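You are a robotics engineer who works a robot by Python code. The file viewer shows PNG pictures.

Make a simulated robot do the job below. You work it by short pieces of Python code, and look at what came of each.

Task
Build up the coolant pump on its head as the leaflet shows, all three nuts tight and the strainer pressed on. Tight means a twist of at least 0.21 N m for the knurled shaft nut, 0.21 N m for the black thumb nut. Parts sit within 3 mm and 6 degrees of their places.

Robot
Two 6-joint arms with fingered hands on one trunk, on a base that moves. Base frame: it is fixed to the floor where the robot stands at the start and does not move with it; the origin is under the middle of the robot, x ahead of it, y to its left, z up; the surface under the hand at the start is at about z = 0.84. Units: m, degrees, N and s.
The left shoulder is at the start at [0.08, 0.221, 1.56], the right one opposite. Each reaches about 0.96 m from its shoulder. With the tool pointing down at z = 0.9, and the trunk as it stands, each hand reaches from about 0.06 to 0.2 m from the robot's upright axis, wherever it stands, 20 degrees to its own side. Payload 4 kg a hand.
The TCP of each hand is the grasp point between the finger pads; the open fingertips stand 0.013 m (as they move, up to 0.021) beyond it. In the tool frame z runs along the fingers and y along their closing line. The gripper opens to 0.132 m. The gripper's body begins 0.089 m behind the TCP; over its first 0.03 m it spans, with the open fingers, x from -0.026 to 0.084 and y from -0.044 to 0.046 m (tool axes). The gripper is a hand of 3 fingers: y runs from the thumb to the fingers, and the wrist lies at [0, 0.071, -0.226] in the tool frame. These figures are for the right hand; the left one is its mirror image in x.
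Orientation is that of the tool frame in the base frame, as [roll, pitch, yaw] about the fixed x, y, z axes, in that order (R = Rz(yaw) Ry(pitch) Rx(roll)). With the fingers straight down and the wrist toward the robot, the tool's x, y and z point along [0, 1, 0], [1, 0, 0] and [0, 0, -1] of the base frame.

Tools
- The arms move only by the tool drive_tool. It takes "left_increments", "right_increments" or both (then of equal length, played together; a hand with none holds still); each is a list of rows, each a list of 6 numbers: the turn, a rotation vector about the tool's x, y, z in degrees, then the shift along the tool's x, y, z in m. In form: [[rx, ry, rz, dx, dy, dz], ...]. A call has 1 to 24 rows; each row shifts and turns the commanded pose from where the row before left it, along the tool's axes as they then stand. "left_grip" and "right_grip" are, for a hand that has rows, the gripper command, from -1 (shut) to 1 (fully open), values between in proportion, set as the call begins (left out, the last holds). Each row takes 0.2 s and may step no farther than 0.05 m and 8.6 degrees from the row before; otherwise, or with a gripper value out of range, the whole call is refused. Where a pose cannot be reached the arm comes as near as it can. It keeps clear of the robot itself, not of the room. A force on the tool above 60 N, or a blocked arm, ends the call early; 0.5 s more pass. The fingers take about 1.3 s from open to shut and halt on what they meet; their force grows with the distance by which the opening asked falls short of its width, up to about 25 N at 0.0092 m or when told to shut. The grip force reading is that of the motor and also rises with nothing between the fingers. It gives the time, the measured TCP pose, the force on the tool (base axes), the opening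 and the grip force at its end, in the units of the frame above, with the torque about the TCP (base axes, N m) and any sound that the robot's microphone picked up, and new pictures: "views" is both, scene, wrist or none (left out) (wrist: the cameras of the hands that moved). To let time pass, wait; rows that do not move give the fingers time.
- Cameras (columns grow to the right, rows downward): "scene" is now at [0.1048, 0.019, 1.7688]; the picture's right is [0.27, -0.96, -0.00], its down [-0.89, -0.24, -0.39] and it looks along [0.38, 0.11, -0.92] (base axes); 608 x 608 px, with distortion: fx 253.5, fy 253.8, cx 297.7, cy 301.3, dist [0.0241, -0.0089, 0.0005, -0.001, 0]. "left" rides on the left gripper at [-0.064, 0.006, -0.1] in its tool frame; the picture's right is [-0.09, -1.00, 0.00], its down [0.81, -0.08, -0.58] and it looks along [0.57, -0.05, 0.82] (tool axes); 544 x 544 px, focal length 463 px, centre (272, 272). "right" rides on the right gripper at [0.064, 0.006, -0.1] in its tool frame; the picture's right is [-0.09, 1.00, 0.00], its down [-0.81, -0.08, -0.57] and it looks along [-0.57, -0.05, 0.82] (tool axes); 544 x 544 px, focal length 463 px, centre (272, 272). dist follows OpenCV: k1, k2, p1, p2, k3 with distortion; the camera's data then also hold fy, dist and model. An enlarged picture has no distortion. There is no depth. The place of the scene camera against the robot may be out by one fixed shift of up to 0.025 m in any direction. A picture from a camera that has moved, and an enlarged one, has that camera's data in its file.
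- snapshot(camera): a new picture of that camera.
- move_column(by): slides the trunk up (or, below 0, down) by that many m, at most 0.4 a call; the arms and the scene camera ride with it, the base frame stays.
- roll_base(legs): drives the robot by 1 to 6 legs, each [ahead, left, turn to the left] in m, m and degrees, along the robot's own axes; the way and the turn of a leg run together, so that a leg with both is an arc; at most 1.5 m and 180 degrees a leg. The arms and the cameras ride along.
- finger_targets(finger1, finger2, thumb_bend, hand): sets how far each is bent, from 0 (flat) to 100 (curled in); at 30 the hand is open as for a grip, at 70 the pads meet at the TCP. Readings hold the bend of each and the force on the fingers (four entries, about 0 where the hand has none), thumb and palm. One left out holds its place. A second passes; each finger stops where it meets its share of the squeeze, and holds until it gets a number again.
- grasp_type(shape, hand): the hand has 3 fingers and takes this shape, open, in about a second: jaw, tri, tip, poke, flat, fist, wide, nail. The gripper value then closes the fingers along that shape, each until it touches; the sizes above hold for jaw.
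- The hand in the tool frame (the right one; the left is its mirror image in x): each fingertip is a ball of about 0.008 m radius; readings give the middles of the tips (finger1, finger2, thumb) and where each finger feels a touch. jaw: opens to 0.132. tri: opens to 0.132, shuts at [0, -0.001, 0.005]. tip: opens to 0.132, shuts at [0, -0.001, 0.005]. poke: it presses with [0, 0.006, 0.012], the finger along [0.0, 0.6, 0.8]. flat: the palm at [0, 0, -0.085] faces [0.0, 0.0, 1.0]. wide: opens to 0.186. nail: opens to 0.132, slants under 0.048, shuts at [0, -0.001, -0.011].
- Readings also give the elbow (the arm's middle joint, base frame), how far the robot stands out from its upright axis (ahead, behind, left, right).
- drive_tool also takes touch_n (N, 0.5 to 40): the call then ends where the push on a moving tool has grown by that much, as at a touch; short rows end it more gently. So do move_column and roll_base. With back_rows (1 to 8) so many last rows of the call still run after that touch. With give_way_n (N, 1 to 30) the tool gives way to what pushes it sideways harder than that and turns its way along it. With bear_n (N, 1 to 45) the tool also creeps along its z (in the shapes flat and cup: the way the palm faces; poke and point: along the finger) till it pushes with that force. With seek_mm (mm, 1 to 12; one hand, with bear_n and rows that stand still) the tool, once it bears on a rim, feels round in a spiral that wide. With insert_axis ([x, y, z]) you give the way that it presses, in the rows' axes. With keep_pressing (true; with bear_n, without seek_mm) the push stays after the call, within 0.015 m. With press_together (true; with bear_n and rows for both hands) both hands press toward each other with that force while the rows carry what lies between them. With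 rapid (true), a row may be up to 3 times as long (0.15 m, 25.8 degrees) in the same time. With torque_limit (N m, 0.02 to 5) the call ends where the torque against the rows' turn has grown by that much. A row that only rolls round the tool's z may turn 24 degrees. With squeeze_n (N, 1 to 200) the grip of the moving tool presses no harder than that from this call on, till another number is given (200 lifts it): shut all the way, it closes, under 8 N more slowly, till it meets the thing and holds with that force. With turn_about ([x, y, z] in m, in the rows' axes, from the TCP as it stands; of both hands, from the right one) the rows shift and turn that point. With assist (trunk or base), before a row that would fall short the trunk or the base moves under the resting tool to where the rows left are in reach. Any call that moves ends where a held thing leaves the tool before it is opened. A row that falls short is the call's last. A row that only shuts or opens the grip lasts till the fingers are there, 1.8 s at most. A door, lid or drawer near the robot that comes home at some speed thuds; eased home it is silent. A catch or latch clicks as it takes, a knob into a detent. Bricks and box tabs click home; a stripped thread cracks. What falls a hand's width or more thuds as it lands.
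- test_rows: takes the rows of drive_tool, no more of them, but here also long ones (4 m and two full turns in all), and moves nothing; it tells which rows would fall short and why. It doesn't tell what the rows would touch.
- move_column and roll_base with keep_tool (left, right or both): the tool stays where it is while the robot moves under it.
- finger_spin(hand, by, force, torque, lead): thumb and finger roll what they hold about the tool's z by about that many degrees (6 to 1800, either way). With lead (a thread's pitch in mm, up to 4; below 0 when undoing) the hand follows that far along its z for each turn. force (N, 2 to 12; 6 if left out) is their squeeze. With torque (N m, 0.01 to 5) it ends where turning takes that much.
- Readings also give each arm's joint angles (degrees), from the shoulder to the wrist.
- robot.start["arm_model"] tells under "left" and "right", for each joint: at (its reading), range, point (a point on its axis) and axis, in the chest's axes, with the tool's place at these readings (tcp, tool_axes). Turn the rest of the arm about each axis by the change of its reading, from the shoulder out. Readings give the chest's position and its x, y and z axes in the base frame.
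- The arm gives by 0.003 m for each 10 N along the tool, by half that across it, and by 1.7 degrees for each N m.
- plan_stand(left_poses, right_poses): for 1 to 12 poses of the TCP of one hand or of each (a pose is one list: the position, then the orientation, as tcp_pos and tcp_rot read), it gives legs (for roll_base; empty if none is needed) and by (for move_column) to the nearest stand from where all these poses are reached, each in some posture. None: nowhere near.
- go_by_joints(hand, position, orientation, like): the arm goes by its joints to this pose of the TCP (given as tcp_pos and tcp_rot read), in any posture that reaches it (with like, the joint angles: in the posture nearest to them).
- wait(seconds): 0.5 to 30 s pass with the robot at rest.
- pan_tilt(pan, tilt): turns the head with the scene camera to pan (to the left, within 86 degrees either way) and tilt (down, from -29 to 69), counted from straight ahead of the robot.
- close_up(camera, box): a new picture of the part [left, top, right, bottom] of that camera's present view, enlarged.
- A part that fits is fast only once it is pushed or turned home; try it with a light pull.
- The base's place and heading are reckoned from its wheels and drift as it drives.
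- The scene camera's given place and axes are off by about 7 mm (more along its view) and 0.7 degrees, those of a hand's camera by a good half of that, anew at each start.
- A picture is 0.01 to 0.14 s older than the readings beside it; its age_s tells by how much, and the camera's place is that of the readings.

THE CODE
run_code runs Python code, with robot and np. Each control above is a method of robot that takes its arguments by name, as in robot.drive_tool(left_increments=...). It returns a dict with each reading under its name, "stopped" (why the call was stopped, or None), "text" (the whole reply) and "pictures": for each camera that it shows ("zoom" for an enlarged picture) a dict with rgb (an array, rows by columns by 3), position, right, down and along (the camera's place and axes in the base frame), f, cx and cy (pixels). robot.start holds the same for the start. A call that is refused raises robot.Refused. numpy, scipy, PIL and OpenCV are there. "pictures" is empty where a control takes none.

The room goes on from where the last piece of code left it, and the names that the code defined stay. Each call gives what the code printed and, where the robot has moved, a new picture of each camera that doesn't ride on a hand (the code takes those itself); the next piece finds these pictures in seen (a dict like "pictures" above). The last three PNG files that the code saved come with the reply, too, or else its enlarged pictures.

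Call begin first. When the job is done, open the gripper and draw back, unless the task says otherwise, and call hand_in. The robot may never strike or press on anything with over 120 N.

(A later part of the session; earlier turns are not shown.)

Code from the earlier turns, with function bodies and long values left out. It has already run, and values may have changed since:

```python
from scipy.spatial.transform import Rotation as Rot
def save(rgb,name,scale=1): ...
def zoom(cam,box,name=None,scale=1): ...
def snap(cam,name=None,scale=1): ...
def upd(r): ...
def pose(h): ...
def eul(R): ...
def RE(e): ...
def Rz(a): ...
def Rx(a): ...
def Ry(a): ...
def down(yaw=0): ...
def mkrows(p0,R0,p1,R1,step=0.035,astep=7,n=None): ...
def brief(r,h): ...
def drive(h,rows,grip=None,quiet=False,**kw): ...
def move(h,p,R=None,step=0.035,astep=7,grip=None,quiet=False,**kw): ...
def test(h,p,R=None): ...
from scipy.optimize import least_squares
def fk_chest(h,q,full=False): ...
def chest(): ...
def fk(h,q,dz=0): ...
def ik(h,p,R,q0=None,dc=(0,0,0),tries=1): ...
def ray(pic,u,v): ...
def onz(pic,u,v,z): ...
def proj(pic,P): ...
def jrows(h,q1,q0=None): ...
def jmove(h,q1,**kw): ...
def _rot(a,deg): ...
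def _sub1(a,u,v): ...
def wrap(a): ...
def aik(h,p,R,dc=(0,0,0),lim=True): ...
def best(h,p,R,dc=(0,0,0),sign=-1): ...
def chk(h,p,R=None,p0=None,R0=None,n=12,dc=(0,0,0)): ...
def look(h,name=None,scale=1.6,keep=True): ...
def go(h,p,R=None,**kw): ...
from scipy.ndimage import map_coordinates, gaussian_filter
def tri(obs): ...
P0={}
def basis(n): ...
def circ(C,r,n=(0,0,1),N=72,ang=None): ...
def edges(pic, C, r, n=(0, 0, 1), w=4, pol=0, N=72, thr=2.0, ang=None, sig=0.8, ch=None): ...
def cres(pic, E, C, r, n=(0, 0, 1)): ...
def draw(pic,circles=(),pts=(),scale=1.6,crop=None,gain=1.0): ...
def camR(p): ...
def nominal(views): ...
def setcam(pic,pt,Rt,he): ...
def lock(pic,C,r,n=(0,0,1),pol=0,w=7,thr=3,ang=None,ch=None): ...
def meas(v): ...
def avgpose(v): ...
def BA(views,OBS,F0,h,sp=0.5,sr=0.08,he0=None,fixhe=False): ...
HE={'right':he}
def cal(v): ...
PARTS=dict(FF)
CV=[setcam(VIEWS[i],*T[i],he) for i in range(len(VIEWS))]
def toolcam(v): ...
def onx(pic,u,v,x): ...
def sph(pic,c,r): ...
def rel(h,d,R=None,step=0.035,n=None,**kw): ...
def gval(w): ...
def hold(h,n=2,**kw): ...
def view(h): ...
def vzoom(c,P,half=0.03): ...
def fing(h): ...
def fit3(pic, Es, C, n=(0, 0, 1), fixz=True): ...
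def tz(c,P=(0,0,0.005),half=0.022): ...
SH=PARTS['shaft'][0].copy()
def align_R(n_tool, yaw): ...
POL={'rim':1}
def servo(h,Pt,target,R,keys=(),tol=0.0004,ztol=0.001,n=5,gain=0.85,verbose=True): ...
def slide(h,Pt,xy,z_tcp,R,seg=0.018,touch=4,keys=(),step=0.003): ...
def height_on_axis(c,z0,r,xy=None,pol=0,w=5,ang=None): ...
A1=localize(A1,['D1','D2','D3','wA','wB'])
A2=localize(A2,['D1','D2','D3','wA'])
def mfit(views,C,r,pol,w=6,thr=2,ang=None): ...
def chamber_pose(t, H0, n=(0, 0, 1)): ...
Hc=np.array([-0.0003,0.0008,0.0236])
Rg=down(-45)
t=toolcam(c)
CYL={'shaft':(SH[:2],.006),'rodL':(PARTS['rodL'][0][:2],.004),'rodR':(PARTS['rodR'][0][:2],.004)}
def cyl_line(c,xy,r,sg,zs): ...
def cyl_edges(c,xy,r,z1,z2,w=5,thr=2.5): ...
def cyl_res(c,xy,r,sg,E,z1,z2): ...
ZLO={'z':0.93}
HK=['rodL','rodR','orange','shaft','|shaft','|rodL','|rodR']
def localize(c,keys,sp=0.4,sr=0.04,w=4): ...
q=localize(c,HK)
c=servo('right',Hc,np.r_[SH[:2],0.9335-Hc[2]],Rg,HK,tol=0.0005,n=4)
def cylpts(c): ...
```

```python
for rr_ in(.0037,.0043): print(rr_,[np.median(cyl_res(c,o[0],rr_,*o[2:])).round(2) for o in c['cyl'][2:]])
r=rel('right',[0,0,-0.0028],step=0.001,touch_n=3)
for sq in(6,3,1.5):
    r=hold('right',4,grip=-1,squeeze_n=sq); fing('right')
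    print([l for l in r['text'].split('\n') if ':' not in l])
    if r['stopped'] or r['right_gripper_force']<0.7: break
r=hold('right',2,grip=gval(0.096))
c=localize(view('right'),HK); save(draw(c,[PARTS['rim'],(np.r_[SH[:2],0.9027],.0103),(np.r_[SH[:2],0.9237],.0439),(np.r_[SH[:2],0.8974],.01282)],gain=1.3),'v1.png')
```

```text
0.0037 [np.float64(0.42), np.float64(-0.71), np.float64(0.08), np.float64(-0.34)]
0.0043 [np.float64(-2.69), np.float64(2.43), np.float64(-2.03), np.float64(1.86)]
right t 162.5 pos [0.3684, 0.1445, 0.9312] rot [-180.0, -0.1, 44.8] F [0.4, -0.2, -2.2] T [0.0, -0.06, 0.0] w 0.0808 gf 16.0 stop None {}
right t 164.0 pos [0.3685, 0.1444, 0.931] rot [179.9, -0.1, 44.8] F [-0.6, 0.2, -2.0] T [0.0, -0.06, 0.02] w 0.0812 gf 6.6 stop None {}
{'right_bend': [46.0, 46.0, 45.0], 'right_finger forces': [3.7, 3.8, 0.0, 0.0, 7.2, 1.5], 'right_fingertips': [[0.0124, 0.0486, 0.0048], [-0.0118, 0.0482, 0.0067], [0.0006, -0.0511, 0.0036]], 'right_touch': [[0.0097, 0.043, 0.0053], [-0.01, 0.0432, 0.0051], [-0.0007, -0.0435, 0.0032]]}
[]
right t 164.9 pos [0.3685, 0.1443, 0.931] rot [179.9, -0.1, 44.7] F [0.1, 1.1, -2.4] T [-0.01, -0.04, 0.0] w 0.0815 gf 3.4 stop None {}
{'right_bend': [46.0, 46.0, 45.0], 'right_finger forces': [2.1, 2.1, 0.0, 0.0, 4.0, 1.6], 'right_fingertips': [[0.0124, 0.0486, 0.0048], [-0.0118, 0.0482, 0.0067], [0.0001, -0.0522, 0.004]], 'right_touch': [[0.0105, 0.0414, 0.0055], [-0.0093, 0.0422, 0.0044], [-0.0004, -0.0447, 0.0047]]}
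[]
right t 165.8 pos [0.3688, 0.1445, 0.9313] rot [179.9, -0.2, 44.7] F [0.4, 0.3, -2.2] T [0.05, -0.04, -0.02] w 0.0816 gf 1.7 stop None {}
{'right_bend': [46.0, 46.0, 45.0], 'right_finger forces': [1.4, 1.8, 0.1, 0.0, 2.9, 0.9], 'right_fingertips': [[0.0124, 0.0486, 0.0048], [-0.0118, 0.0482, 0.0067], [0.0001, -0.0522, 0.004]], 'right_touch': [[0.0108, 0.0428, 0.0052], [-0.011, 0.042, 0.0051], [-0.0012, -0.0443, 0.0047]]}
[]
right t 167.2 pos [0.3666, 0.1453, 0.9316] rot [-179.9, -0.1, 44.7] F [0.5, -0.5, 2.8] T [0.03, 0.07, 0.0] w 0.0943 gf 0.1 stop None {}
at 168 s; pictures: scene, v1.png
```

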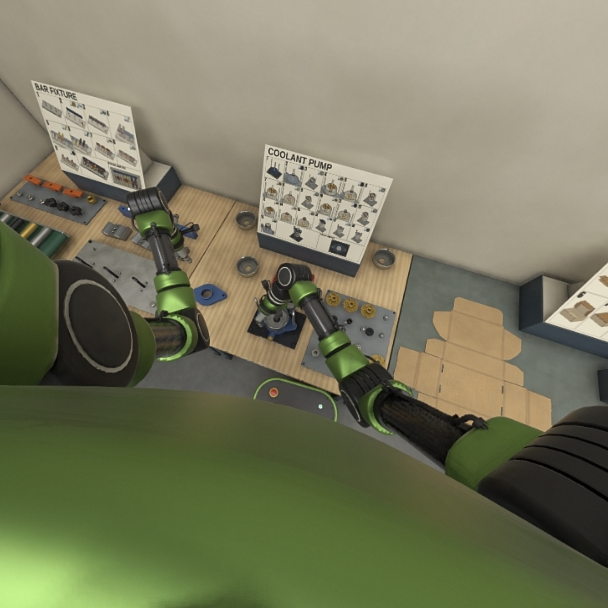

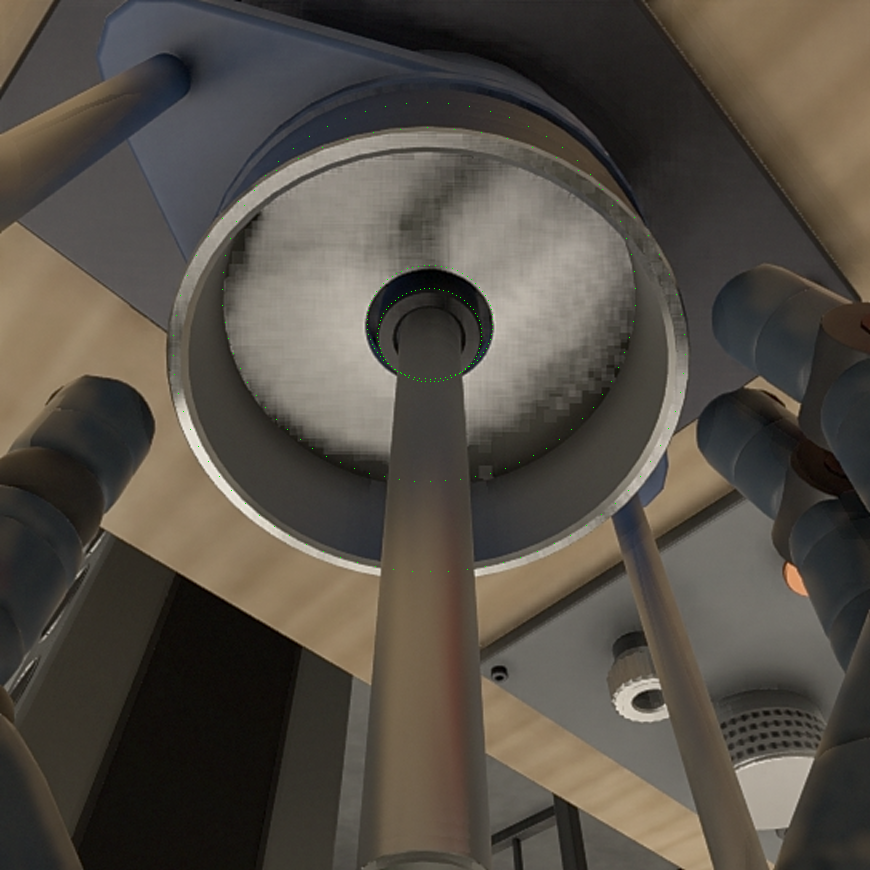

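```python
for k in('rodL','rodR'): CYL[k]=(CYL[k][0],.00378)
def chamber_world(c,ztop):
    H,n,res,E=chamber_pose(c,np.r_[SH[:2],ztop-0.0263],n=(0,0,-1)); 
    return H,n,res,E
def rim_fit(c,ztop,r=.0439):
    C=np.r_[SH[:2],ztop]; n=np.array([0,0,1.])
    for w in(4,2.5):
        E=edges(c,C,r,n,w=w,pol=-1,thr=4,N=120); C,n,res=fit3(c,[(E,r,0)],C,n,fixz=False)
    return C,n,res,E
rel('right',[0,0,0.06],step=0.015,touch_n=5); c=localize(view('right'),HK)
C,n,res,E=rim_fit(c,0.9237); print(C,n,res,c['used']); im1=draw(c,[(np.r_[SH[:2],0.9237],.0439)],E,gain=1.3)
rel('right',[0,0,0.085],step=0.015,touch_n=5); c=localize(view('right'),HK)
C,n,res,E=rim_fit(c,0.9237); print(C,n,res,c['used']); 
save(np.hstack([im1,draw(c,[(np.r_[SH[:2],0.9237],.0439)],E,gain=1.3)]),'v1.png')
go('right',[0.48,-0.04,1.07],down(-95),grip=gval(0.034),quiet=True)
go('right',P0['I1']+[0,0,0.04],down(-95))
c=view('right'); z=vzoom(c,P0['I1']-[0,0,0.006],0.036); B1=z
save(np.hstack([draw(c,[(P0['I1'],.0103),PARTS['D1']],gain=1.1),draw(z,[(P0['I1'],.0103),PARTS['D1']],gain=1.1)]),'v2.png')
```

```text
right t 170.7 pos [0.3671, 0.1441, 0.9906] rot [-180.0, -0.1, 44.8] F [0.8, -0.4, -0.5] T [0.01, -0.02, 0.02] w 0.0943 gf 0.1 stop None {}
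[0.3679 0.1439 0.9263] [ 0.0065 -0.0034  1.    ] 0.23251154392070245 ['rodR', 'shaft', '|shaft', '|rodL', '|rodR']
right t 175.3 pos [0.3656, 0.1434, 1.0763] rot [-180.0, -0.1, 44.8] F [-0.4, -0.1, -0.4] T [0.02, -0.01, -0.03] w 0.0943 gf 0.0 stop None {}
[0.3678 0.144  0.9269] [ 0.0017 -0.0064  1.    ] 0.15608796499328745 ['rodL', 'rodR', 'orange', 'shaft', '|shaft', '|rodL', '|rodR']
right t 179.6 pos [0.5217, -0.0374, 0.9117] rot [-180.0, -0.1, -5.3] F [0.4, -0.2, -0.2] T [-0.02, 0.01, -0.03] w 0.0355 gf 0.0 stop None {}
at 180 s; pictures: scene, v1.png, v2.png
```

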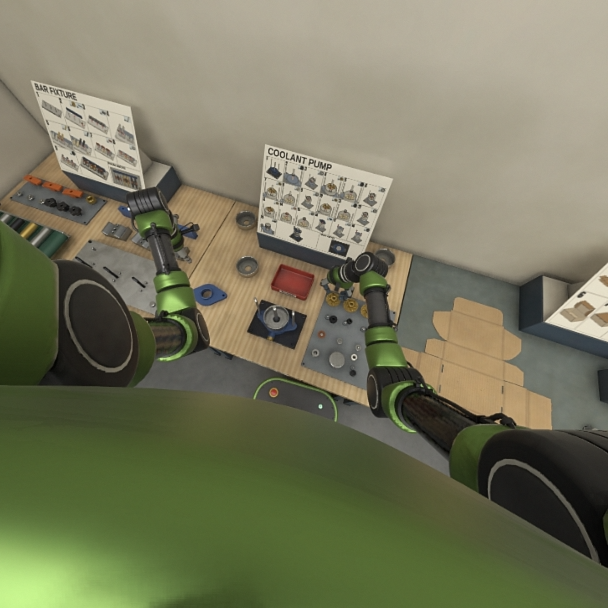

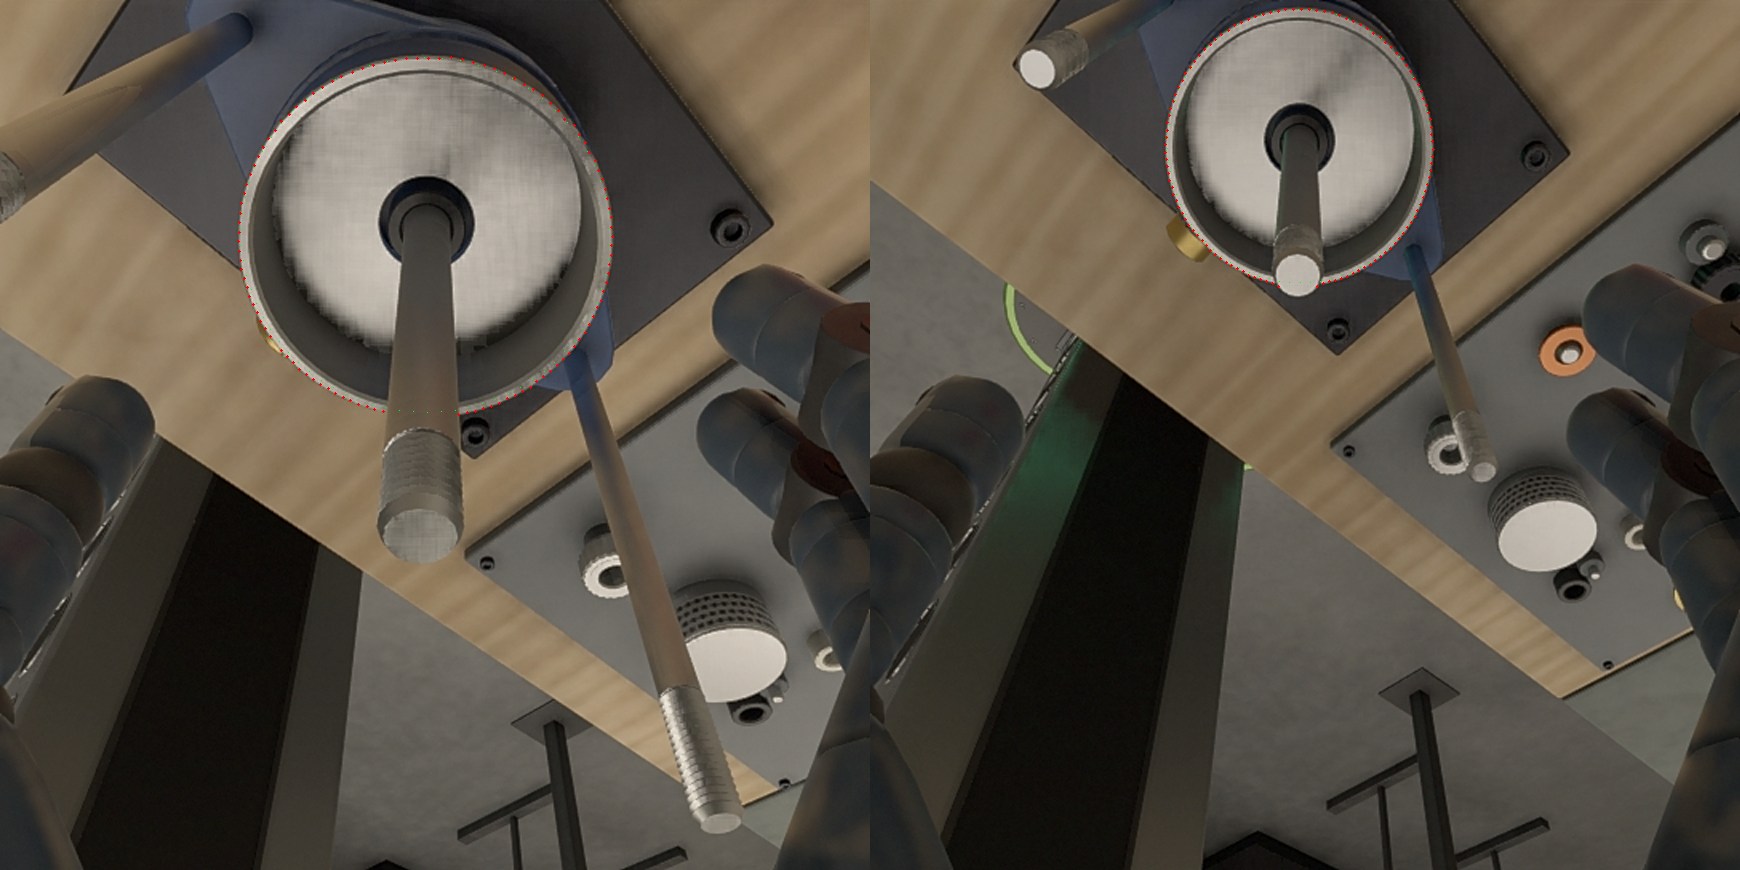

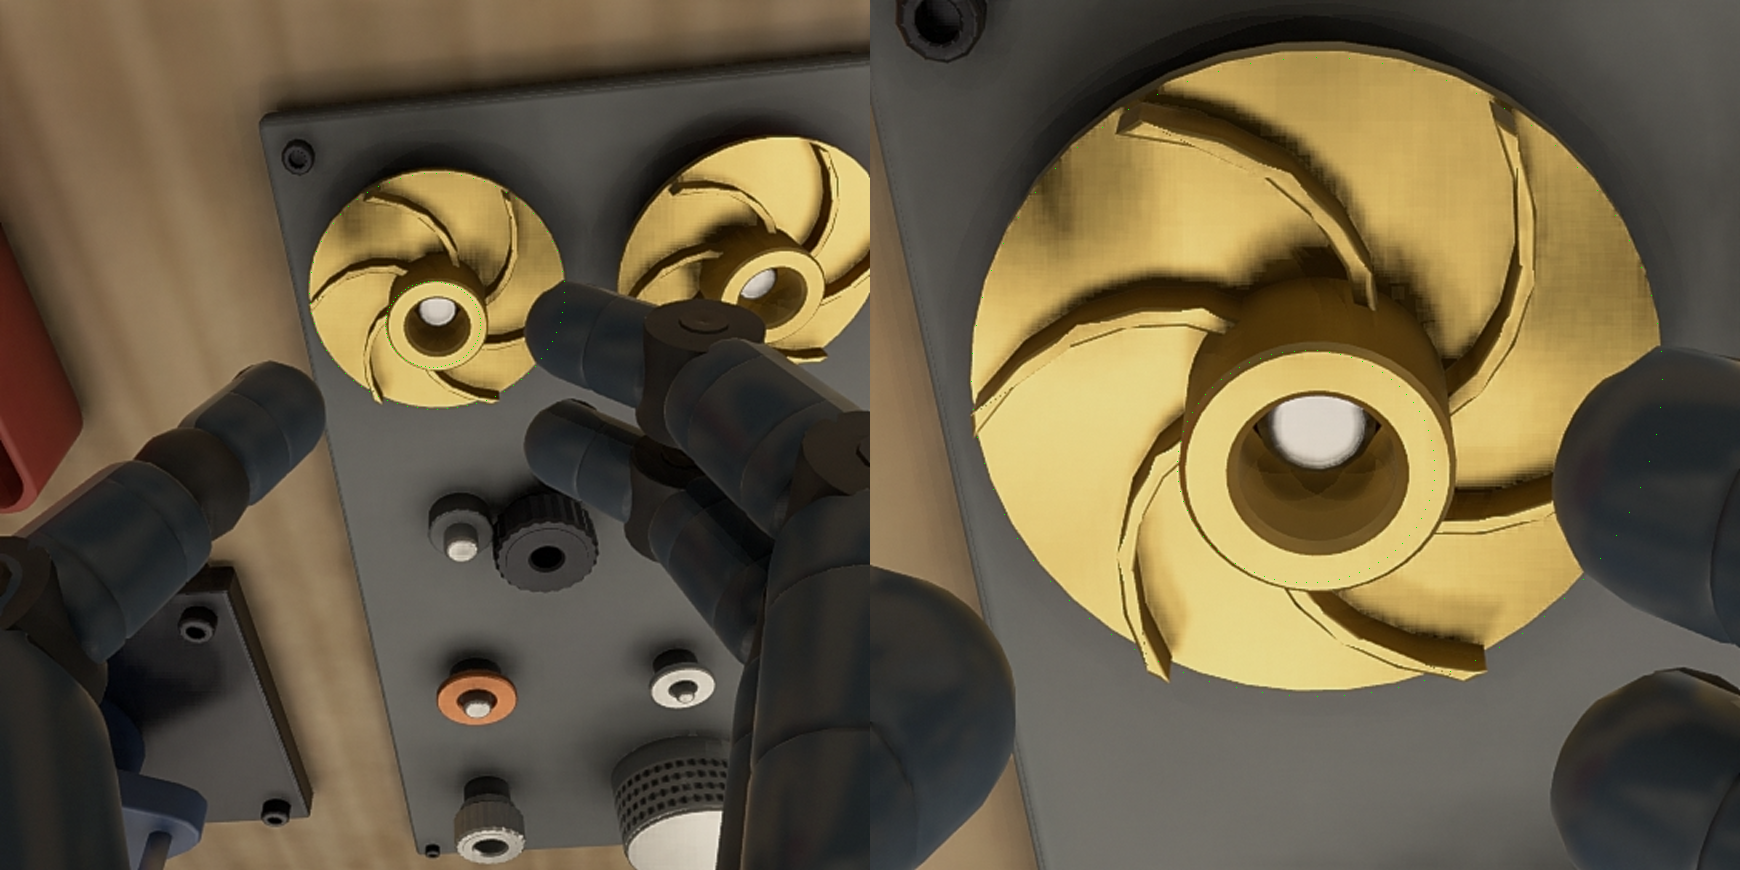

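```python
cB=localize(c,['D2','orange','wA']); z=dict(B1)
for k in('position','right','down','along','P','R'): z[k]=cB[k]
Ci,ri,Ei=mfit([z,A1,A2,CV[0],CV[5]],P0['I1']+[0,0,0.001],.0073,1,w=5); print('hub',Ci,ri)
print('disc',lock(z,*PARTS['D1'],pol=-1,w=10)[:2])
s=1.6
for zz in(0.862,0.8635):
    for u,v in[(1372,300),(1345,240),(1280,178),(1200,142),(1122,128)]:
        X=onz(z,(u-870)/s,v/s,zz)-Ci; print(zz,round(np.hypot(*X[:2])*1e3,1),round(np.degrees(np.arctan2(X[1],X[0])),1))
za=vzoom(cB,Ci,0.036)
# vane tip height from the far tips
for u,v in[(1160,677),(1475,674)]:
    o,d=ray(z,(u-870)/s,v/s); ks=np.linspace(0.1,0.2,2001); X=o+np.outer(ks,d); rr2=np.linalg.norm(X[:,:2]-Ci[:2],axis=1); j=np.where(np.diff(np.sign(rr2-.0287))!=0)[0]; print(X[j])
```

```text
hub [ 0.5179 -0.0394  0.8714] 0.007212839600225764
disc (array([ 0.518 , -0.0394,  0.858 ]), np.float64(0.02901021366907182))
0.862 11.6 -32.2
0.862 15.8 -18.0
0.862 20.8 -2.2
0.862 25.1 10.8
0.862 28.6 21.1
0.8635 12.1 -30.9
0.8635 16.4 -17.6
0.8635 21.3 -2.4
0.8635 25.5 10.2
0.8635 29.0 20.4
[[ 0.4958 -0.0211  0.8618]]
[[ 0.4909 -0.049   0.8616]]
at 180 s; pictures: 269_zoom.png
```

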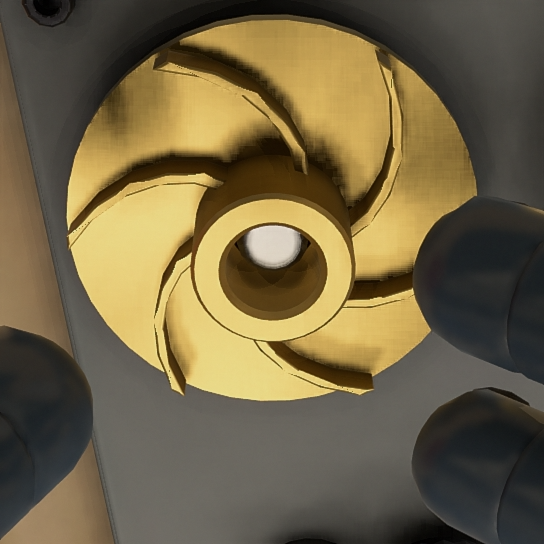

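```python
Rp=down(-103)
hold('right',1,grip=gval(0.0245),quiet=True)
c=servo('right',[0,0.0012,0],Ci+[0,0,0.021],Rp,['D2','orange','wA'],tol=0.0006,n=3)
r=rel('right',[0,0,-0.012],step=0.003,touch_n=2)
r=rel('right',[0,0,-0.012],step=0.001,touch_n=2); fing('right')
c=view('right'); print('hub top in tool',c['R'].T@(Ci-c['P'])); z=vzoom(c,Ci,0.034); save(draw(z,[(Ci,ri)],gain=1.2),'v1.png')
```

```text
err mm [ -3.67  -1.36 -18.95] ang 7.69 ['orange', 'wA'] [-0.25  0.04  0.31]
 err mm [ 0.61  0.52 -0.87] ang 0.19 ['orange'] [ 0.07 -0.28 -0.19]
 err mm [ 0.89  0.2  -0.12] ang 0.25 ['orange'] [-0.05  0.14  0.11]
 err mm [-0.55  0.36  0.44] ang 0.21 ['orange'] [-0.04 -0.06  0.04]
right t 186.7 pos [0.5165, -0.0384, 0.88] rot [179.9, -0.1, -12.9] F [0.5, 0.2, -0.7] T [0.0, 0.01, -0.02] w 0.0262 gf 0.0 stop None {}
right t 188.5 pos [0.5173, -0.0389, 0.8765] rot [179.9, -0.1, -12.9] F [0.0, -0.5, 0.2] T [0.03, 0.0, 0.01] w 0.0268 gf 0.0 stop stopped in row 6 (right hand): the force on the tool changed by as much as was asked; the commanded pose now lies on the row's line, as far along as the tool got {}
{'right_bend': [63.0, 62.0, 62.0], 'right_finger forces': [0.1, 0.0, 0.1, 0.0, 0.0, 0.0], 'right_fingertips': [[0.0121, 0.0214, 0.0052], [-0.0121, 0.0214, 0.0053], [-0.0002, -0.0216, 0.0052]]}
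hub top in tool [0.001  0.0005 0.0052]
at 189 s; pictures: scene, v1.png
```

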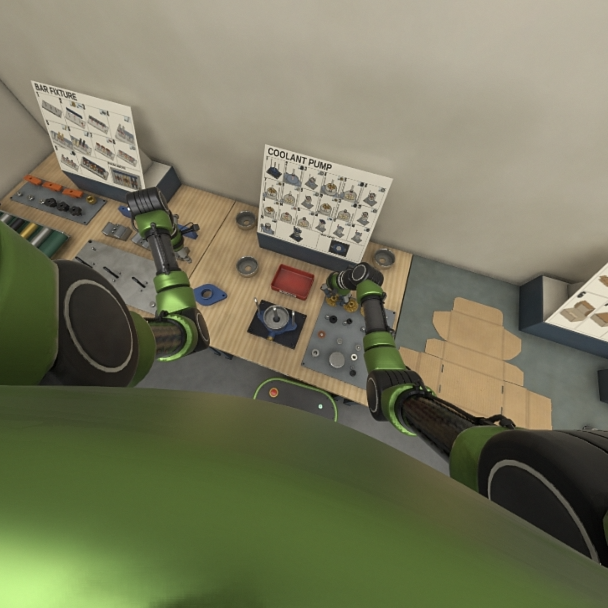

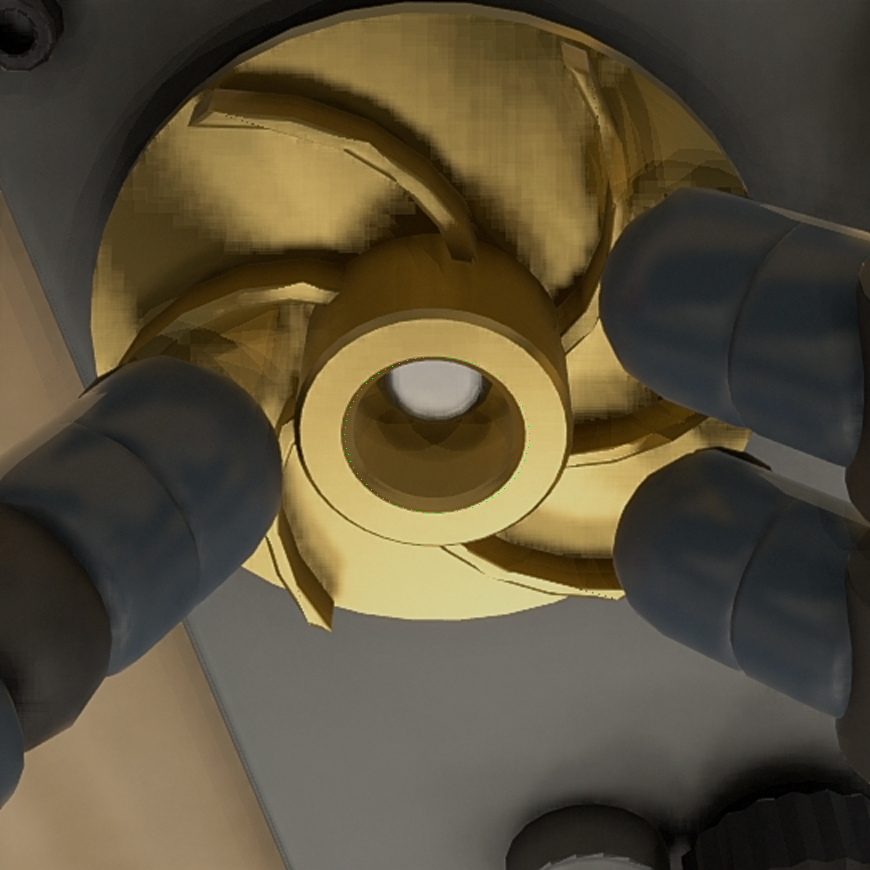

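```python
r=hold('right',2,grip=gval(0.0185),squeeze_n=8); fing('right')
r=rel('right',[0,0,-0.005],step=0.0007,touch_n=2.5); fing('right')
r=hold('right',2,grip=-1,squeeze_n=8); r=hold('right',2); fing('right')
c=view('right'); Ct=c['R'].T@(Ci-c['P']); print('hub top in tool',Ct); t=tz(c,(0,0,0.01),0.034)
C0,r0,E=lock(t,Ct,ri,pol=1,w=14); print(C0,r0,fit3(t,[(E,ri,0)],C0,fixz=False))
save(draw(t,[(Ct,ri)],E,gain=1.2),'v1.png')
```

```text
right t 190.9 pos [0.5172, -0.039, 0.8776] rot [179.9, -0.2, -12.9] F [0.7, 0.3, 1.5] T [-0.01, 0.01, -0.03] w 0.0189 gf 4.2 stop None {}
{'right_bend': [66.0, 67.0, 64.0], 'right_finger forces': [1.8, 0.5, 0.0, 0.1, 3.1, 0.1], 'right_fingertips': [[0.0117, 0.0152, 0.005], [-0.0125, 0.0142, 0.0039], [-0.0005, -0.0162, 0.0022]], 'right_touch': [[0.0073, 0.0097, 0.0052], [-0.007, 0.0083, 0.0056], [-0.0013, -0.0091, 0.0049]]}
right t 192.4 pos [0.5178, -0.0378, 0.8762] rot [179.9, -0.1, -12.9] F [-0.7, 0.5, 0.8] T [0.04, 0.0, -0.02] w 0.0178 gf 2.3 stop stopped in row 5 (right hand): the force on the tool changed by as much as was asked; the commanded pose now lies on the row's line, as far along as the tool got {}
{'right_bend': [66.0, 65.0, 65.0], 'right_finger forces': [0.3, 0.0, 0.0, 0.1, 1.4, 0.1], 'right_fingertips': [[0.0119, 0.0157, 0.0056], [-0.0116, 0.0161, 0.0043], [0.0, -0.0171, 0.0048]], 'right_touch': [[0.0084, 0.0086, 0.0066], None, [-0.001, -0.009, 0.0057]]}
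right t 193.2 pos [0.5178, -0.0377, 0.8761] rot [179.9, -0.2, -12.9] F [-0.3, 1.8, 1.0] T [0.01, -0.03, 0.02] w 0.0169 gf 5.6 stop None {}
right t 194.2 pos [0.5175, -0.0376, 0.8758] rot [179.9, -0.2, -12.9] F [0.9, 1.4, 0.8] T [-0.03, -0.01, 0.04] w 0.0171 gf 8.2 stop None {}
{'right_bend': [66.0, 67.0, 65.0], 'right_finger forces': [3.1, 1.6, 0.1, 0.0, 6.6, 0.0], 'right_fingertips': [[0.0119, 0.0138, 0.0037], [-0.011, 0.014, 0.0041], [0.0003, -0.0146, 0.0022]], 'right_touch': [[0.0073, 0.0085, 0.0052], [-0.0067, 0.0087, 0.0048], [-0.0011, -0.0091, 0.0052]]}
hub top in tool [0.0006 0.0013 0.0049]
[0.0005 0.0025 0.0049] 0.007198296648562417 (array([0.0004, 0.0025, 0.0051]), array([ 0.0011, -0.003 ,  1.    ]), 0.08591450589651183)
at 195 s; pictures: scene, v1.png
```

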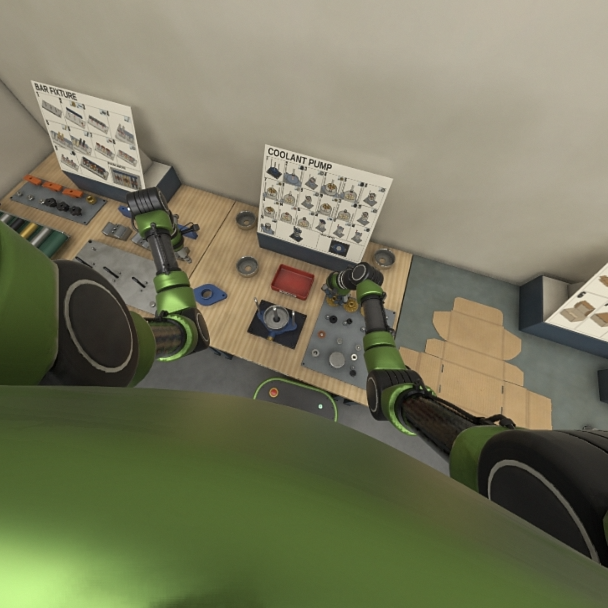

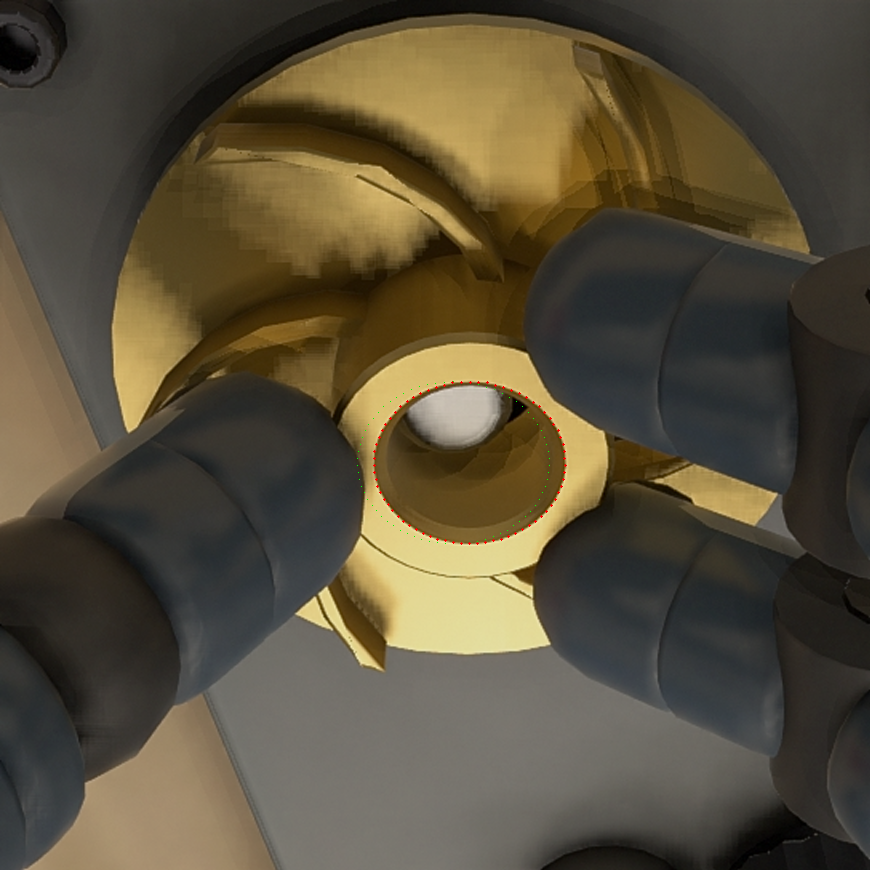

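```python
r=hold('right',2,grip=gval(0.0225)); fing('right')
r=hold('right',6,bear_n=3.5); fing('right')
r=hold('right',3,grip=-1,squeeze_n=8,bear_n=3); fing('right')
r=hold('right',2); fing('right')
c=view('right'); Ct=c['R'].T@(Ci-c['P']); print('hub top in tool',Ct); t=tz(c,(0,0,0.01),0.034)
C0,r0,E=lock(t,Ct,ri,pol=1,w=14); print(C0,r0,fit3(t,[(E,ri,0)],C0,fixz=False))
save(draw(t,[(Ct,ri)],E,gain=1.2),'v1.png')
```

```text
right t 195.8 pos [0.5178, -0.0381, 0.8773] rot [179.9, -0.1, -12.9] F [0.0, -1.0, 2.2] T [0.02, -0.01, 0.02] w 0.0219 gf 0.1 stop None {}
{'right_bend': [65.0, 65.0, 64.0], 'right_finger forces': [0.5, 0.0, 0.0, 0.0, 0.9, 0.0], 'right_fingertips': [[0.0119, 0.0163, 0.0057], [-0.0118, 0.0174, 0.004], [0.0004, -0.0176, 0.0026]], 'right_touch': [[0.0061, 0.016, 0.0133], None, [-0.0021, -0.0184, 0.0126]]}
right t 197.4 pos [0.5182, -0.0379, 0.8773] rot [179.9, -0.2, -12.9] F [-1.4, -0.8, 2.9] T [-0.05, 0.0, -0.02] w 0.0223 gf 0.2 stop None {}
{'right_bend': [64.0, 65.0, 63.0], 'right_finger forces': [2.3, 0.0, 0.0, 0.1, 0.4, 0.0], 'right_fingertips': [[0.0121, 0.0185, 0.0053], [-0.0118, 0.0174, 0.004], [0.0004, -0.0176, 0.0026]], 'right_touch': [[0.0069, 0.0166, 0.0136], None, [-0.0037, -0.0193, 0.0141]]}
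right t 198.7 pos [0.518, -0.0376, 0.8773] rot [179.9, -0.2, -12.9] F [0.7, 0.7, 1.5] T [-0.03, 0.01, -0.03] w 0.0126 gf 8.2 stop None {}
{'right_bend': [67.0, 67.0, 66.0], 'right_finger forces': [4.6, 3.5, 0.0, 0.0, 8.1, 0.0], 'right_fingertips': [[0.012, 0.014, 0.0051], [-0.0123, 0.0124, 0.0046], [0.0007, -0.0151, 0.0043]], 'right_touch': [[0.0078, 0.0095, 0.0065], [-0.0073, 0.0087, 0.0073], [0.0, -0.0091, 0.0061]]}
right t 199.2 pos [0.5178, -0.0378, 0.8772] rot [179.9, -0.2, -12.9] F [1.4, 0.5, 1.9] T [0.01, 0.03, 0.02] w 0.0129 gf 7.7 stop None {}
{'right_bend': [67.0, 67.0, 66.0], 'right_finger forces': [4.1, 4.1, 0.1, 0.0, 8.1, 0.0], 'right_fingertips': [[0.012, 0.014, 0.0051], [-0.0123, 0.0124, 0.0046], [0.0007, -0.0151, 0.0043]], 'right_touch': [[0.0082, 0.0092, 0.0057], [-0.0072, 0.0089, 0.0087], [0.0001, -0.009, 0.0066]]}
hub top in tool [0.0002 0.0013 0.0056]
[-0.0002  0.0024  0.0056] 0.00722407059477638 (array([-0.0001,  0.0024,  0.0054]), array([ 0.0017, -0.0011,  1.    ]), 0.1298821903676189)
at 200 s; pictures: scene, v1.png
```

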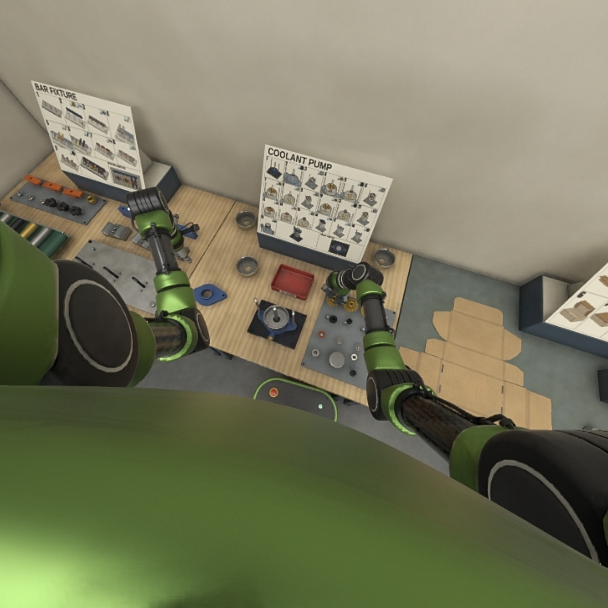

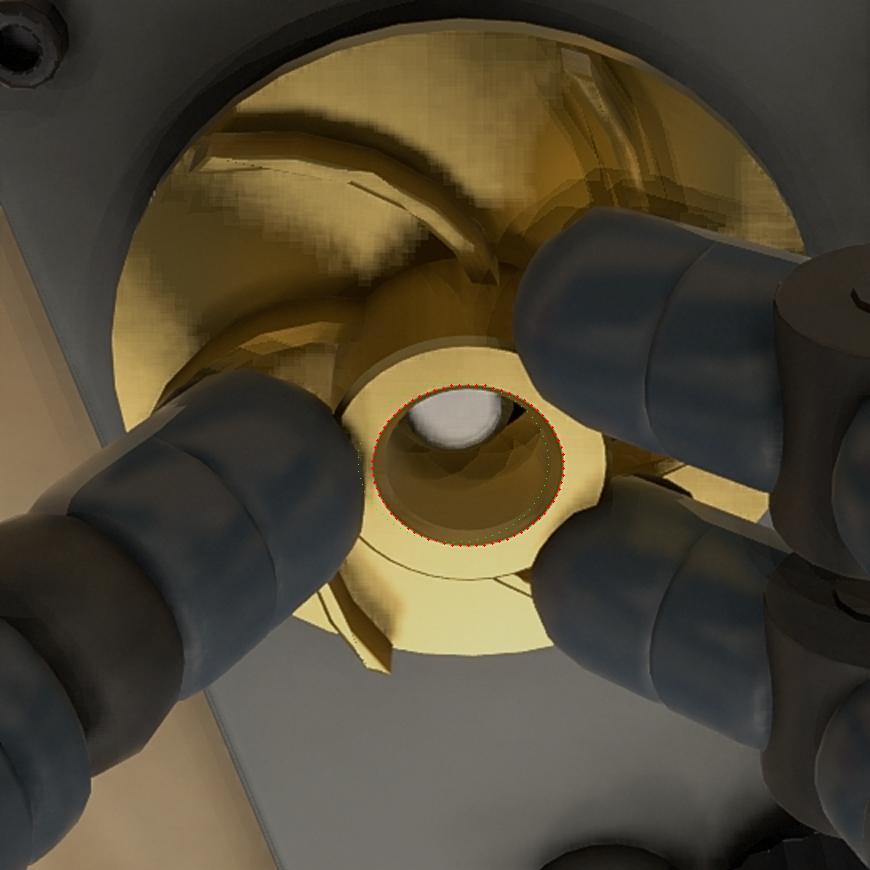

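```python
def imp_pose(t,C0):
    C,r,E=lock(t,C0,.00722,pol=1,w=10)
    if C is None: return None,None,None
    C,n,res=fit3(t,[(E,.00722,0)],C,fixz=False)
    Ed=edges(t,C+0.0134*n,.029,n,w=6,pol=-1,thr=8,ang=np.r_[-50:50:3,160:200:3])
    C,n,res=fit3(t,[(E,.00722,0),(Ed,.029,0.0134)],C,n,fixz=False)
    return C,n,np.vstack([E,Ed])
Cq,n,E=imp_pose(t,C0); print(Cq,n)
r=rel('right',[0,0,0.004],step=0.001); r=upd(robot.wait(seconds=1.5)); fing('right')
c=view('right'); t=tz(c,(0,0,0.01),0.034); C1,n,E=imp_pose(t,Cq); print(C1,n)
if np.linalg.norm(C1-Cq)<0.001:
    r=rel('right',[0,0,0.012],step=0.003); r=upd(robot.wait(seconds=2)); fing('right')
    c=view('right'); t=tz(c,(0,0,0.01),0.034); C1,n,E=imp_pose(t,Cq); print(C1,n)
save(draw(t,[(Cq,ri)],E,gain=1.2),'v1.png')
```

```text
[-0.0001  0.0024  0.0054] [ 0.0028 -0.0027  1.    ]
right t 201.0 pos [0.517, -0.0385, 0.8793] rot [179.9, -0.2, -12.9] F [-0.6, 0.3, -0.9] T [0.02, -0.01, 0.01] w 0.0125 gf 7.9 stop None {}
{'right_bend': [69.0, 69.0, 67.0], 'right_finger forces': [3.0, 2.4, 0.0, 0.0, 5.6, 0.0], 'right_fingertips': [[0.0124, 0.0099, 0.0041], [-0.0116, 0.0108, 0.0035], [-0.0009, -0.0097, 0.0019]], 'right_touch': [[0.0071, 0.0082, 0.0131], [-0.0071, 0.008, 0.0129], [-0.0025, -0.0104, 0.0105]]}
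[-0.0083  0.0012  0.0164] [ 0.0127 -0.053   0.9985]
at 203 s; pictures: scene, v1.png
```

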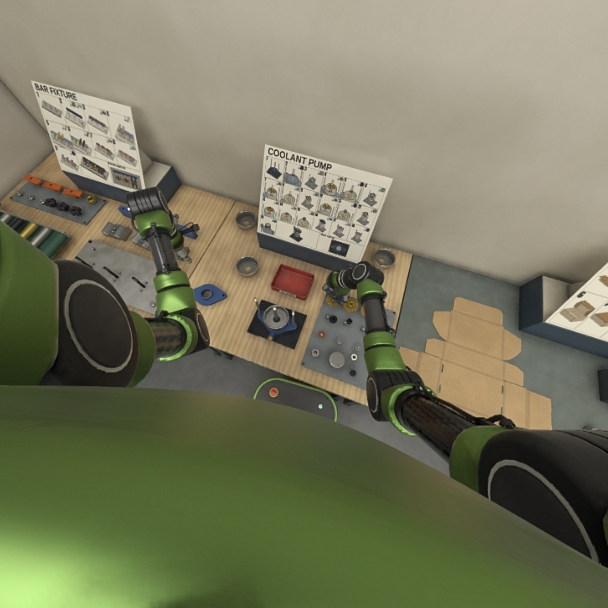

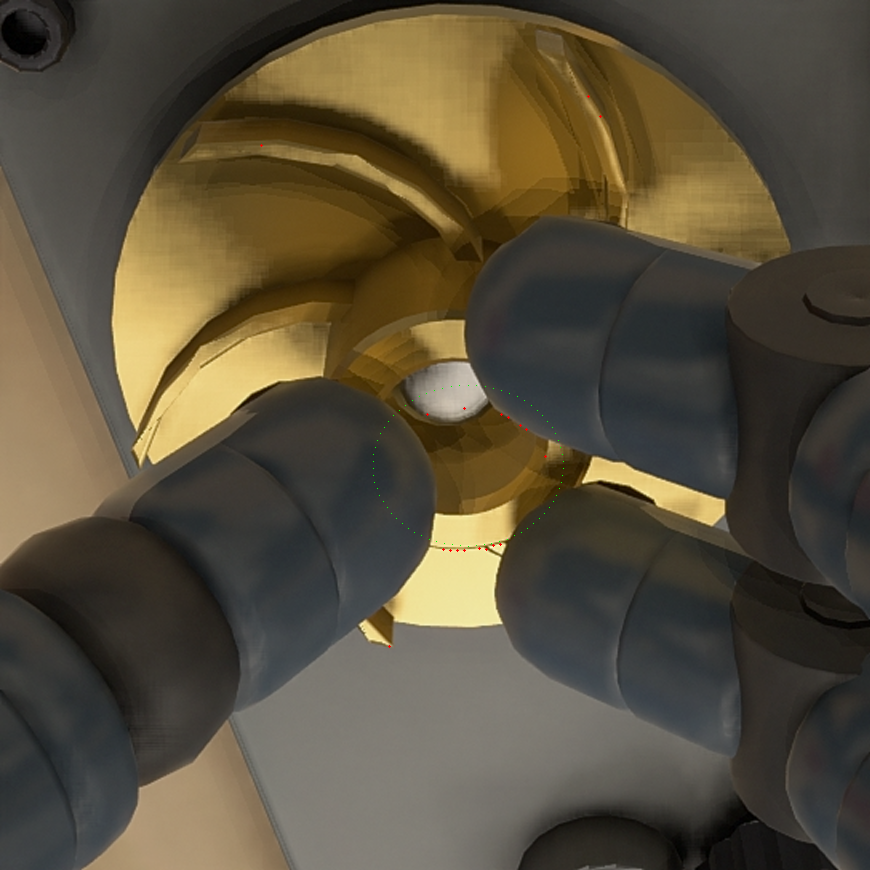

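```python
def disc_pose(t,D0,n=(0,0,1),w=20):
    n=np.array(n,float); D=np.array(D0,float)
    ang=np.r_[-70:70:2,165:195:2]
    for ww in(w,6,3):
        Ed=edges(t,D,.029,n,w=ww,pol=-1,thr=10,ang=ang,ch=(1,0,-1))
        D,n2,res=fit3(t,[(Ed,.029,0)],D,n,fixz=False)
        n=n2
    return D,n,Ed,res
D1_,n,E,res=disc_pose(t,Cq+[0,0,0.0174]); print(D1_,n,res)
r=rel('right',[0,0,0.004],step=0.001); r=upd(robot.wait(seconds=1.5)); brief(r,'right'); fing('right')
c=view('right'); t=tz(c,(0,0,0.012),0.034); D2_,n,E,res=disc_pose(t,D1_); print(D2_,n,res)
save(draw(t,[(D1_,.029)],E,gain=1.2),'v1.png')
```

```text
[-0.0004  0.0014  0.0237] [-0.0003  0.0044  1.    ] 0.20051404595834987
right t 204.7 pos [0.5166, -0.0388, 0.8844] rot [179.9, -0.1, -12.9] F [0.5, 1.0, -1.1] T [0.01, 0.02, 0.01] w 0.01 gf 7.8 stop None {}
right t 206.2 pos [0.5169, -0.0384, 0.8842] rot [179.9, -0.2, -12.9] F [-0.3, 0.3, -1.1] T [-0.03, -0.01, 0.0] w 0.01 gf 8.4 stop None {}
{'right_bend': [69.0, 69.0, 67.0], 'right_finger forces': [2.0, 1.8, 0.0, 0.0, 3.4, 0.0], 'right_fingertips': [[0.0124, 0.0099, 0.0041], [-0.012, 0.0092, 0.0033], [-0.0009, -0.0097, 0.0019]], 'right_touch': [[0.0073, 0.0072, 0.013], [-0.0074, 0.0078, 0.0126], [-0.0016, -0.0099, 0.0122]]}
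[-0.0006  0.0011  0.0241] [-0.0208  0.0181  0.9996] 0.1524077444852056
at 207 s; pictures: scene, v1.png
```

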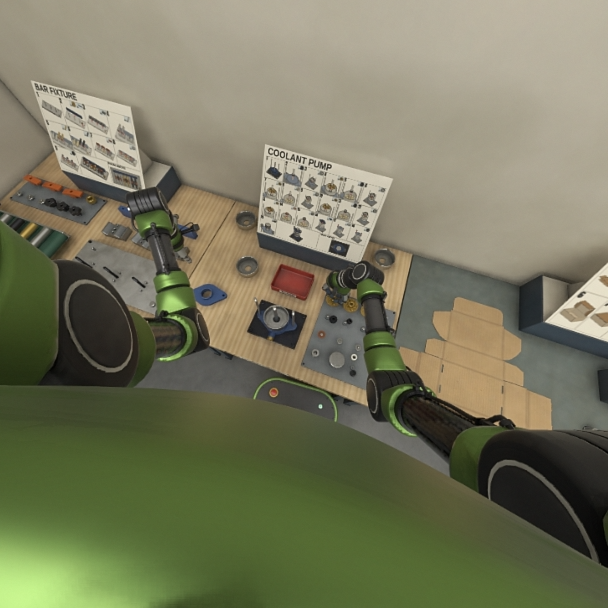

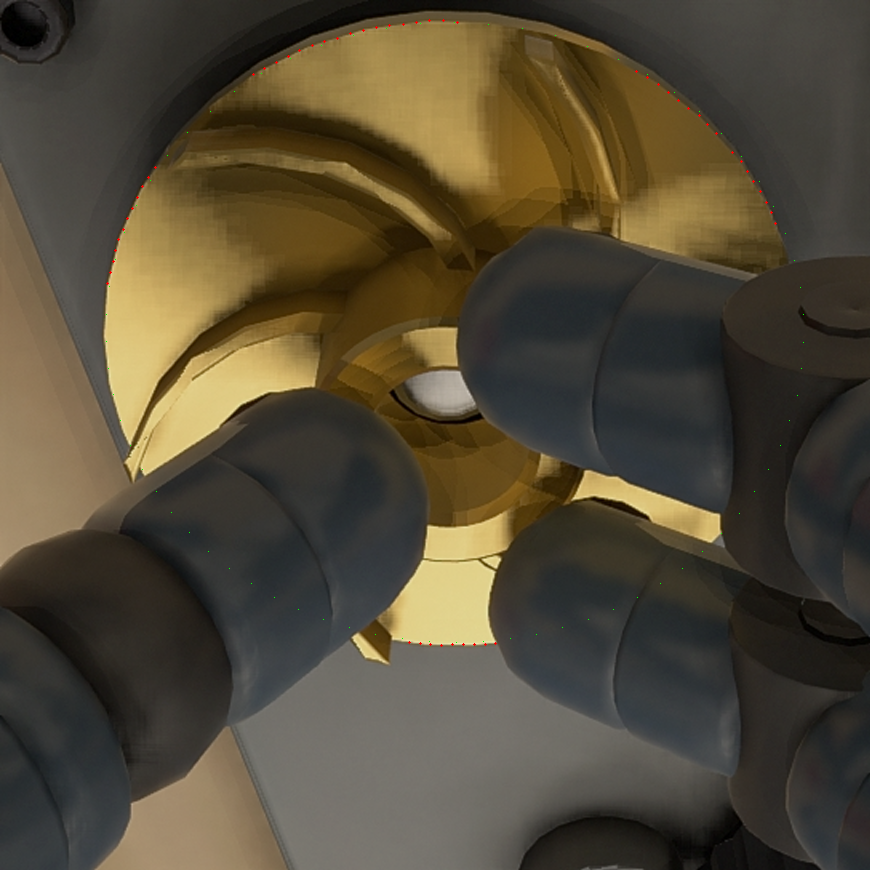

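```python
r=rel('right',[0,0,-0.006],step=0.001,touch_n=2)
r=hold('right',2,grip=gval(0.03))
r=rel('right',[0,0,0.04],step=0.01)
ims=[]
for sh in('jaw','tri','nail'):
    r=upd(robot.grasp_type(shape=sh,hand='right')) if False else None
r=rel('right',[0,0,0.03],step=0.015)
for sh in('jaw','tri','nail'):
    r=upd(robot.grasp_type(shape=sh,hand='right'))
    r=hold('right',2,grip=gval(0.017)); fing('right'); c=view('right'); ims.append(draw(c,scale=1.5,crop=(60,140,500,480),gain=1.6))
save(np.hstack(ims),'v1.png')
print(lock(c,*PARTS['D1'],pol=-1,w=8)[:2])
```

```text
right t 208.1 pos [0.5179, -0.0386, 0.8822] rot [179.9, -0.1, -12.9] F [-0.4, -0.1, 0.0] T [0.01, 0.03, -0.04] w 0.01 gf 7.5 stop stopped in row 5 (right hand): the force on the tool changed by as much as was asked; the commanded pose now lies on the row's line, as far along as the tool got {}
right t 209.3 pos [0.5176, -0.0387, 0.8824] rot [179.9, -0.2, -12.9] F [0.1, -0.4, 0.3] T [0.02, 0.0, 0.05] w 0.0309 gf 0.0 stop None {}
right t 210.8 pos [0.5181, -0.0393, 0.9231] rot [179.9, -0.2, -12.9] F [0.2, -0.2, 0.3] T [-0.02, 0.06, -0.01] w 0.0309 gf 0.0 stop None {}
right t 212.1 pos [0.5175, -0.0393, 0.9523] rot [179.9, -0.2, -12.9] F [0.6, 0.5, -0.6] T [-0.02, -0.03, 0.01] w 0.0309 gf 0.1 stop None {}
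right t 215.5 pos [0.5178, -0.0394, 0.9523] rot [179.9, -0.2, -12.9] F [-0.3, 0.2, -0.3] T [0.03, 0.01, 0.0] w 0.018 gf 0.1 stop None {}
{'right_bend': [65.0, 65.0, 65.0], 'right_finger forces': [0.0, 0.1, 0.0, 0.0, 0.0, 0.0], 'right_fingertips': [[0.0117, 0.0146, 0.0052], [-0.0113, 0.0173, 0.0052], [0.0004, -0.0172, 0.0038]]}
right t 219.4 pos [0.5178, -0.0394, 0.9523] rot [179.9, -0.2, -12.9] F [-0.4, 0.2, 0.0] T [0.01, 0.02, 0.01] w 0.0154 gf 0.1 stop None {}
{'right_bend': [65.0, 65.0, 66.0], 'right_finger forces': [0.0, 0.0, 0.0, 0.0, 0.0, 0.0], 'right_fingertips': [[0.0126, 0.0162, 0.0059], [-0.0118, 0.0164, 0.0053], [0.0005, -0.018, 0.0046]]}
right t 223.4 pos [0.5178, -0.0394, 0.9523] rot [179.9, -0.2, -12.9] F [1.0, -0.8, 0.0] T [0.03, -0.03, 0.01] w 0.0179 gf 0.1 stop None {}
{'right_bend': [70.0, 70.0, 50.0], 'right_finger forces': [0.0, 0.0, 0.0, 0.0, 0.0, 0.0], 'right_fingertips': [[0.0121, 0.0179, -0.0103], [-0.0119, 0.0178, -0.0101], [0.0003, -0.0183, -0.0119]]}
(array([ 0.5176, -0.0393,  0.858 ]), np.float64(0.029098532160730155))
at 224 s; pictures: scene, v1.png
```

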